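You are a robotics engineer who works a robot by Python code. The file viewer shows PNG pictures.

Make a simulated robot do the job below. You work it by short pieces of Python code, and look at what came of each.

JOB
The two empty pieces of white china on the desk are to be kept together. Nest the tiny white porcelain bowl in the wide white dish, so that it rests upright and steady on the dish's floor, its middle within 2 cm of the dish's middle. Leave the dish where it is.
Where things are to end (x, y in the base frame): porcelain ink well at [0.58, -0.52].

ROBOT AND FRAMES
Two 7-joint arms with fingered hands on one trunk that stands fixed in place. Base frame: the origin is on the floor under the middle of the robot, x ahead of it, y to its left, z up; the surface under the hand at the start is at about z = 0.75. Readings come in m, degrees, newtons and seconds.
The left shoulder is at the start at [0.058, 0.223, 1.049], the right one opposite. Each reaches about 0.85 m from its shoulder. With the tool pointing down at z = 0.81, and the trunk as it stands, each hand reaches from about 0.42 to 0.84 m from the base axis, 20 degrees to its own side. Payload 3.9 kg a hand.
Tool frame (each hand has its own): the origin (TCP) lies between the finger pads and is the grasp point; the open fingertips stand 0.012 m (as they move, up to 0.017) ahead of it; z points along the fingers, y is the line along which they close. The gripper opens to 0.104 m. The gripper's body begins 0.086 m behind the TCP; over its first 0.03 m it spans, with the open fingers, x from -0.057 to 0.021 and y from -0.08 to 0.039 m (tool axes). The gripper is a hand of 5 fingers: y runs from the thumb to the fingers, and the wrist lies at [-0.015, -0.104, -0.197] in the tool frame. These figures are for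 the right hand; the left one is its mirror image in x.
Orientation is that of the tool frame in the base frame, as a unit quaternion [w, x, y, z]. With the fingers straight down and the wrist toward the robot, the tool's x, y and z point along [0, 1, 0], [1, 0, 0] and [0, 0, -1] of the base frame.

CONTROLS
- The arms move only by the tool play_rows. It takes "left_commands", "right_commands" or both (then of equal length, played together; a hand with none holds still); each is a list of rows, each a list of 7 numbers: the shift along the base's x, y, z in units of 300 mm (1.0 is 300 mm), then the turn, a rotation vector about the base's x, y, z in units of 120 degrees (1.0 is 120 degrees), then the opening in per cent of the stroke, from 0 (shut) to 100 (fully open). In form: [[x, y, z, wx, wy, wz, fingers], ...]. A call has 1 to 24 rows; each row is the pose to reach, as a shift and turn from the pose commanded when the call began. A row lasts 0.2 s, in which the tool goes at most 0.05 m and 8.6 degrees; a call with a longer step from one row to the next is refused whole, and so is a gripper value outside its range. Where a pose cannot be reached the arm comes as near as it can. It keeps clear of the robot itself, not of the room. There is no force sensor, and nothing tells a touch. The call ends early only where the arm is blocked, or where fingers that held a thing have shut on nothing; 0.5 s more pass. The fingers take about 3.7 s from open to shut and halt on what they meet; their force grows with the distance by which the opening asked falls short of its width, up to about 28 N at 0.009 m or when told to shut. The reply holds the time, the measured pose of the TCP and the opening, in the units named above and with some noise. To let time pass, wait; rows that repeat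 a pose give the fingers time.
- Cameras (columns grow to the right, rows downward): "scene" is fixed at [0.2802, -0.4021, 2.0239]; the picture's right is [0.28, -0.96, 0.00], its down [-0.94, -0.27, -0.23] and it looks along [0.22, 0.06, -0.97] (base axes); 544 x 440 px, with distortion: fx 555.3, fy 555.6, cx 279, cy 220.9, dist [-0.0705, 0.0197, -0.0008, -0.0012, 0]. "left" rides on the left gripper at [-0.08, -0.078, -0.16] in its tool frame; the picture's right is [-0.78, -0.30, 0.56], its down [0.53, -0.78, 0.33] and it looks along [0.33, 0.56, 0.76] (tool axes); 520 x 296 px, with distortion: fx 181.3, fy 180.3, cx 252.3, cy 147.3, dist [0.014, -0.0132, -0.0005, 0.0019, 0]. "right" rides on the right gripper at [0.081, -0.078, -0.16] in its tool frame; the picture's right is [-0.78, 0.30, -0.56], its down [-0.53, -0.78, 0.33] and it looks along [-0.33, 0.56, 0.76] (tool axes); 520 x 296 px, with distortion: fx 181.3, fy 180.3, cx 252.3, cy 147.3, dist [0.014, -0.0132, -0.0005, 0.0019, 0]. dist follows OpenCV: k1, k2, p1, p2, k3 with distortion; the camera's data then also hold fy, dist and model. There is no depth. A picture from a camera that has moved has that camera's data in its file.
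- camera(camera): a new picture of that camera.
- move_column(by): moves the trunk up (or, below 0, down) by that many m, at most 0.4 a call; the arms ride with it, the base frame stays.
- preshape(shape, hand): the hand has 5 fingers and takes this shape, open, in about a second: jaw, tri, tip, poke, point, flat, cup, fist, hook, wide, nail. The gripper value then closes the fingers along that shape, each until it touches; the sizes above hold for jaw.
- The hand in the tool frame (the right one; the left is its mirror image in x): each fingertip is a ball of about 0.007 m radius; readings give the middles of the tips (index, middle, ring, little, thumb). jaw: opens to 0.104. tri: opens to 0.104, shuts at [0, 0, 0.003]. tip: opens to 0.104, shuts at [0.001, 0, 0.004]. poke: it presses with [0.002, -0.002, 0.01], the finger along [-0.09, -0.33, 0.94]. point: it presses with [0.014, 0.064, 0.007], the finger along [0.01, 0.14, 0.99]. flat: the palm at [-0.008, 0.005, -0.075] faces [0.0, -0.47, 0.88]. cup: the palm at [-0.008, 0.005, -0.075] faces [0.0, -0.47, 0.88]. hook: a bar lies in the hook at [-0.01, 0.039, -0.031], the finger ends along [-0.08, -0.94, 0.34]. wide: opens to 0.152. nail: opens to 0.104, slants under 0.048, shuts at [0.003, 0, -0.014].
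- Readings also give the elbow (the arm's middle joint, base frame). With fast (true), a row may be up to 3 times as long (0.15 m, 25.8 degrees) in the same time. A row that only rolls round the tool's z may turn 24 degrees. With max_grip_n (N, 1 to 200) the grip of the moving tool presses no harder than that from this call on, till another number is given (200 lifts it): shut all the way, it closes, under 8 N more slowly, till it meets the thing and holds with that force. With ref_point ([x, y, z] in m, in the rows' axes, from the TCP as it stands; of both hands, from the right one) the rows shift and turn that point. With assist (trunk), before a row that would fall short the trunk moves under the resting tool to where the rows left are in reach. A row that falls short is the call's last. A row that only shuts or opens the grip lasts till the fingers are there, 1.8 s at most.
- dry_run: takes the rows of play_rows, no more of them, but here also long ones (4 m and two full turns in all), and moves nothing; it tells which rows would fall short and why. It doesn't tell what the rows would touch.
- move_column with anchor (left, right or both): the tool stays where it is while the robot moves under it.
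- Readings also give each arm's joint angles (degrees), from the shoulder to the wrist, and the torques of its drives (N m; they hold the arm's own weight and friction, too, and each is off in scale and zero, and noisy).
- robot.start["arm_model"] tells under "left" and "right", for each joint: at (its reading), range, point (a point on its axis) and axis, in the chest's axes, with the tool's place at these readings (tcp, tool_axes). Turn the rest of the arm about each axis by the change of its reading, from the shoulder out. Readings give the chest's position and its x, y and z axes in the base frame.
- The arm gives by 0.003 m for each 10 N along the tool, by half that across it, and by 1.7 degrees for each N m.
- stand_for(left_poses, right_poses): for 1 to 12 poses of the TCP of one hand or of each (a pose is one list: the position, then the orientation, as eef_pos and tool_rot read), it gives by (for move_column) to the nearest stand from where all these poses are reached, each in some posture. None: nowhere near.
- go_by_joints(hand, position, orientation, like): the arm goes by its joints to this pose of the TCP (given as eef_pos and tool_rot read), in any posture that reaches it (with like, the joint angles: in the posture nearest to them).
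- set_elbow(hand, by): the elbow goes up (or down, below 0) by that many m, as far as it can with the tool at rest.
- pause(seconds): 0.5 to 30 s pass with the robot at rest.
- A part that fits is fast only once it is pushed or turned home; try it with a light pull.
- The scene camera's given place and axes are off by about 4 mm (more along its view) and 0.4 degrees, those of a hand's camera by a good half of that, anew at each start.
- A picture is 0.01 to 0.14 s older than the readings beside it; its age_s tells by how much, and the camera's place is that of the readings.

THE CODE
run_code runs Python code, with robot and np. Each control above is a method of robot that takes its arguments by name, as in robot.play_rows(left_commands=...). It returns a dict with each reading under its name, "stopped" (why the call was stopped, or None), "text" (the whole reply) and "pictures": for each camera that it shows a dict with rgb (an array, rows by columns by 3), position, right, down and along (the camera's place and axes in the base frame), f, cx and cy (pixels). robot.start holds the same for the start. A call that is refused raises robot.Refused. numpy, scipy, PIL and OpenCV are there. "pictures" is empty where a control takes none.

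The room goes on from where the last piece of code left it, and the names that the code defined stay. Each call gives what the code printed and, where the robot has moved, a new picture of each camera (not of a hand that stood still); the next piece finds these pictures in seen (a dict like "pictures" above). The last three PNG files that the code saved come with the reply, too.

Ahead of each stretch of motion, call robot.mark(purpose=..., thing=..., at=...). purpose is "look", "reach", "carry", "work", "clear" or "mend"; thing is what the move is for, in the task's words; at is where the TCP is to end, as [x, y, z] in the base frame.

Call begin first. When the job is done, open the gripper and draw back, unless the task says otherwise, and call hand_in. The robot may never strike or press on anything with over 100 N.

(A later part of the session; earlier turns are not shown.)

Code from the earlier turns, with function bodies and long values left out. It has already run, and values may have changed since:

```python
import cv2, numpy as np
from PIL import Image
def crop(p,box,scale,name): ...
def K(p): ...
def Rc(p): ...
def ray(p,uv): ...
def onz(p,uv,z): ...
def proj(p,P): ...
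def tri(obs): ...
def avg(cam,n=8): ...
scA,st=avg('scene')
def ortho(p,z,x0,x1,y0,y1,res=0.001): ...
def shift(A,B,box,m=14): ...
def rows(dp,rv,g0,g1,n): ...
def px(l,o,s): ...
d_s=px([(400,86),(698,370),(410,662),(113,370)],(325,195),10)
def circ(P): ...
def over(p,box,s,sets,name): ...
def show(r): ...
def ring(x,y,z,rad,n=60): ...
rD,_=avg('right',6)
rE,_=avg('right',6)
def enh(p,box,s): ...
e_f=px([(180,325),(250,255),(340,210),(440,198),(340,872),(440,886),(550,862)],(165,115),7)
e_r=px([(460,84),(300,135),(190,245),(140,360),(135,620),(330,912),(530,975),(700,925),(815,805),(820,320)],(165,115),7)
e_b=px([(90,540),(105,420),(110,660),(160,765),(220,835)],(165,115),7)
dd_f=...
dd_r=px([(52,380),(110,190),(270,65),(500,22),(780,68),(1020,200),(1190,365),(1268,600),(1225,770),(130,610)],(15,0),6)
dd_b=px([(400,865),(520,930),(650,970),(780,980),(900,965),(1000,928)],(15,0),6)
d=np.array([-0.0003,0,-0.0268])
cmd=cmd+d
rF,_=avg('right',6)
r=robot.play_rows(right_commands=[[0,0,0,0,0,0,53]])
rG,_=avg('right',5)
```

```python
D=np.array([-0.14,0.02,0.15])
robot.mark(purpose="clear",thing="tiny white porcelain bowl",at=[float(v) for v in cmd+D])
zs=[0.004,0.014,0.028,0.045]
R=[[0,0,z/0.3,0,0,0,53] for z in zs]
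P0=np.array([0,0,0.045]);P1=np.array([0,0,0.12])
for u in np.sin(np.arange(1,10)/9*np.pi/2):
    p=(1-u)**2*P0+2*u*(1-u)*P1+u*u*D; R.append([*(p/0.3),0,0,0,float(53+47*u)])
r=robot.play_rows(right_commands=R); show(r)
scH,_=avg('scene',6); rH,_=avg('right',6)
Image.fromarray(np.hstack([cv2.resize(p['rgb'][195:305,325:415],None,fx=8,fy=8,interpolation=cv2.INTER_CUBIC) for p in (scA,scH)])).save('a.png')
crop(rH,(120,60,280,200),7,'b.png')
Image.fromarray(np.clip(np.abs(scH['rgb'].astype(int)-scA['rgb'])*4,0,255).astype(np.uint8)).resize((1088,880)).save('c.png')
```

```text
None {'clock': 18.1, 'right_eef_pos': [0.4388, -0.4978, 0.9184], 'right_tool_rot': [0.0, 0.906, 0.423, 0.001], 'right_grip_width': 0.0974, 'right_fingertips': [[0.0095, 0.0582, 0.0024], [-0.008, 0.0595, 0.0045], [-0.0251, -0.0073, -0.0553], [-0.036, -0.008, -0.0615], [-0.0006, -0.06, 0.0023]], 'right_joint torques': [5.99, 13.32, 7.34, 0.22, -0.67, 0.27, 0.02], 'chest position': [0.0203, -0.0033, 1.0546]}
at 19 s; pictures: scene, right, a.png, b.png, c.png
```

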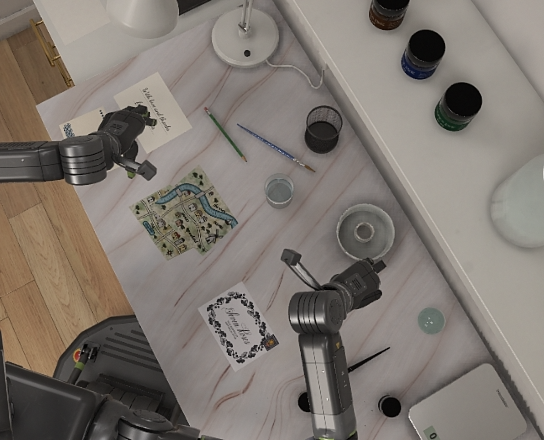

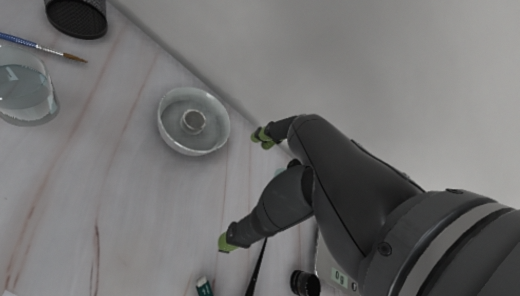

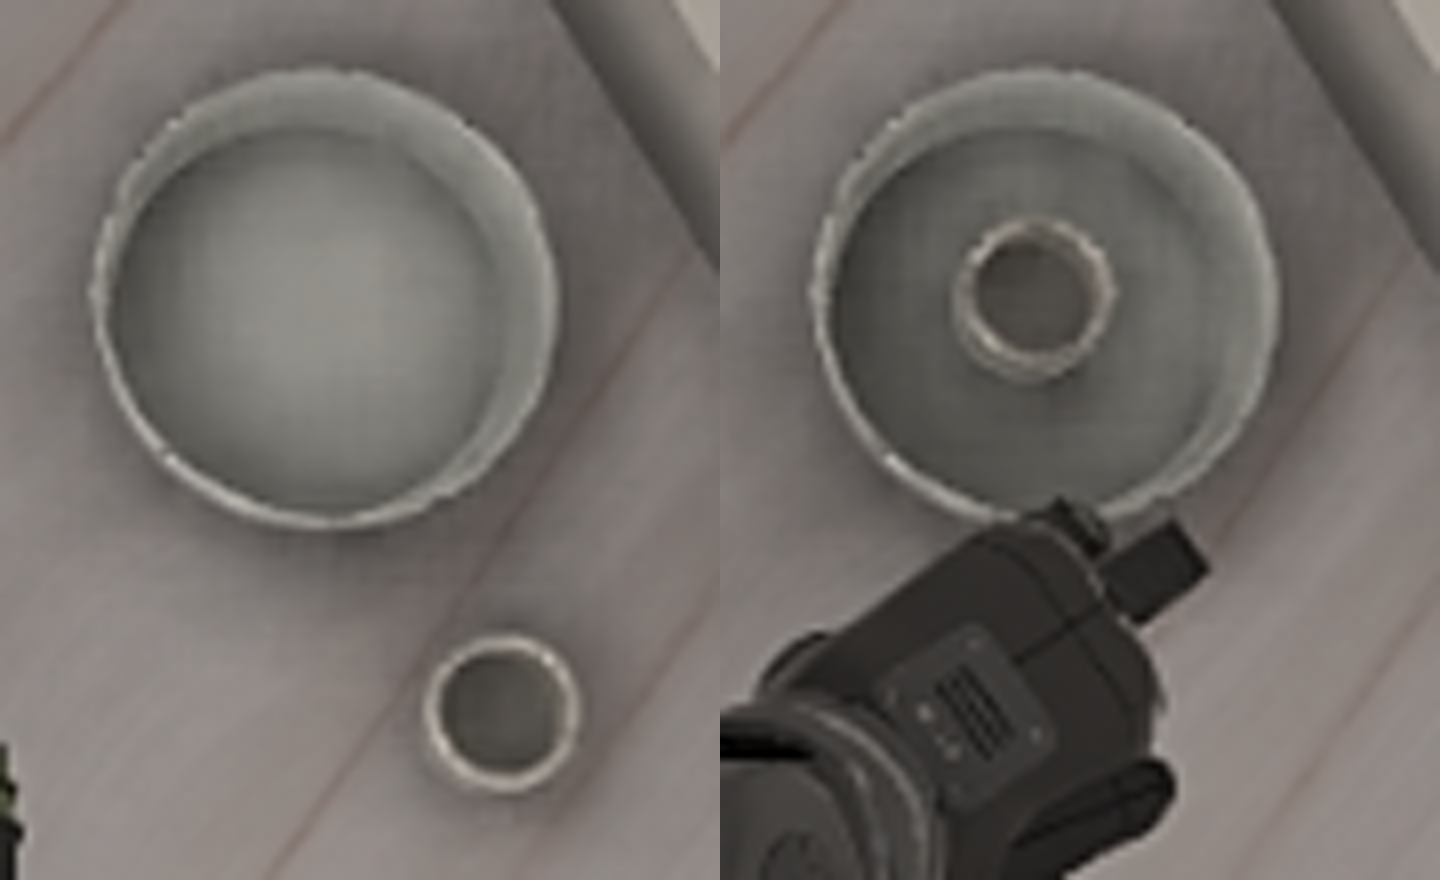

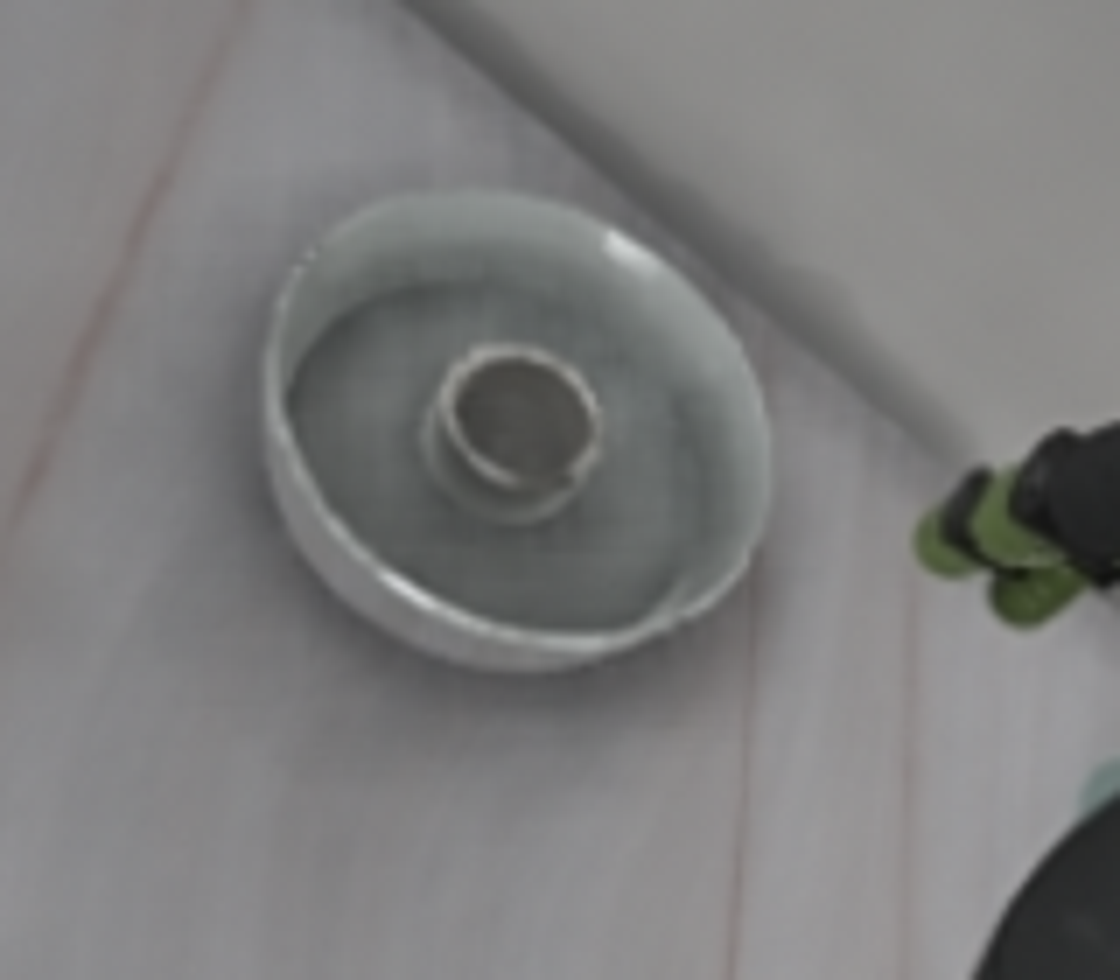

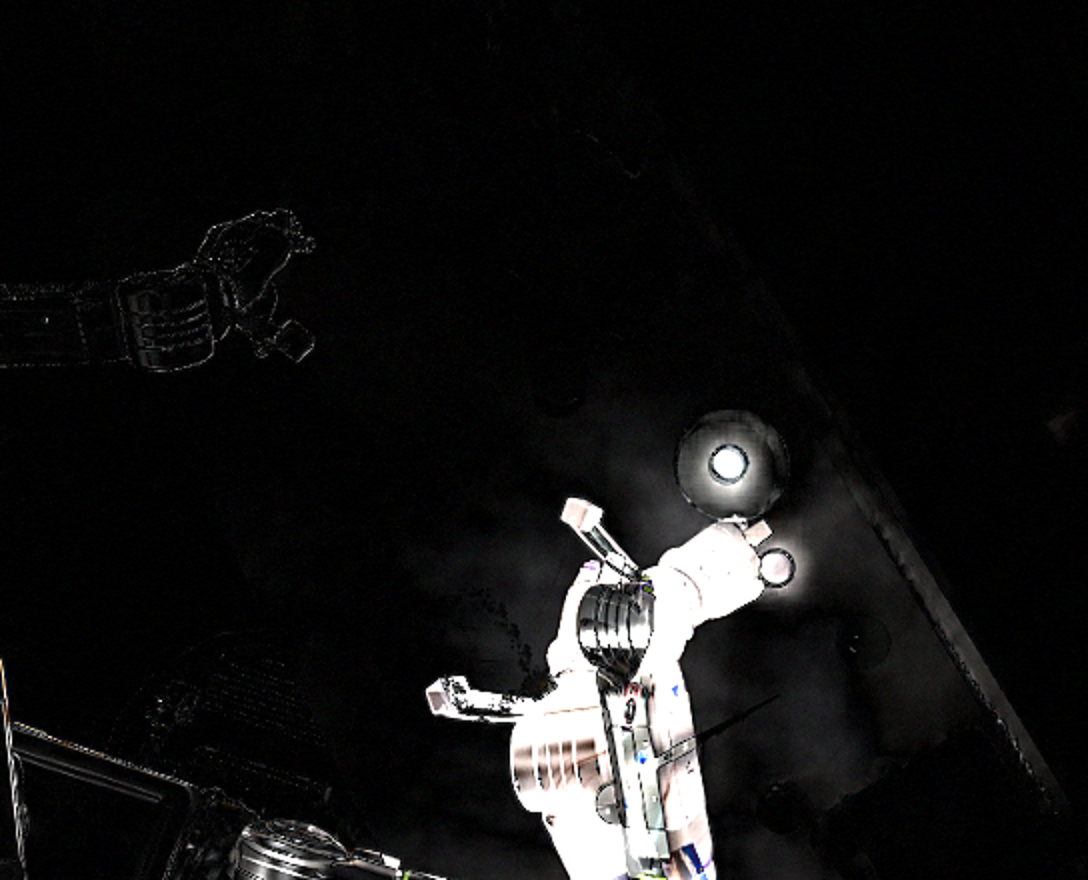

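```python
b=circ(onz(rH,px([(510,342),(603,425),(535,497),(438,405)],(120,60),7),0.7745))
dsh=circ(onz(rH,px([(470,188),(263,370),(770,470),(570,650),(690,275),(310,250)],(120,60),7),0.7875))
print(b,dsh,np.linalg.norm(b[:2]-dsh[:2]))
b2=onz(scH,px([(1039-720,292)],(325,195),8),0.7745)[0]; d2=circ(onz(scA,d_s,0.7875)); print(b2,d2,np.linalg.norm(b2[:2]-d2[:2]))
```

```text
[ 0.584  -0.5153  0.0227] [ 0.5809 -0.5171  0.0666] 0.0036373410606515516
[ 0.5922 -0.5165  0.7745] [ 0.5882 -0.5172  0.0671] 0.0041236432698691095
at 19 s; pictures: none, as the robot has not moved
```

Request:
hand_in()

```text
Handed in.
```

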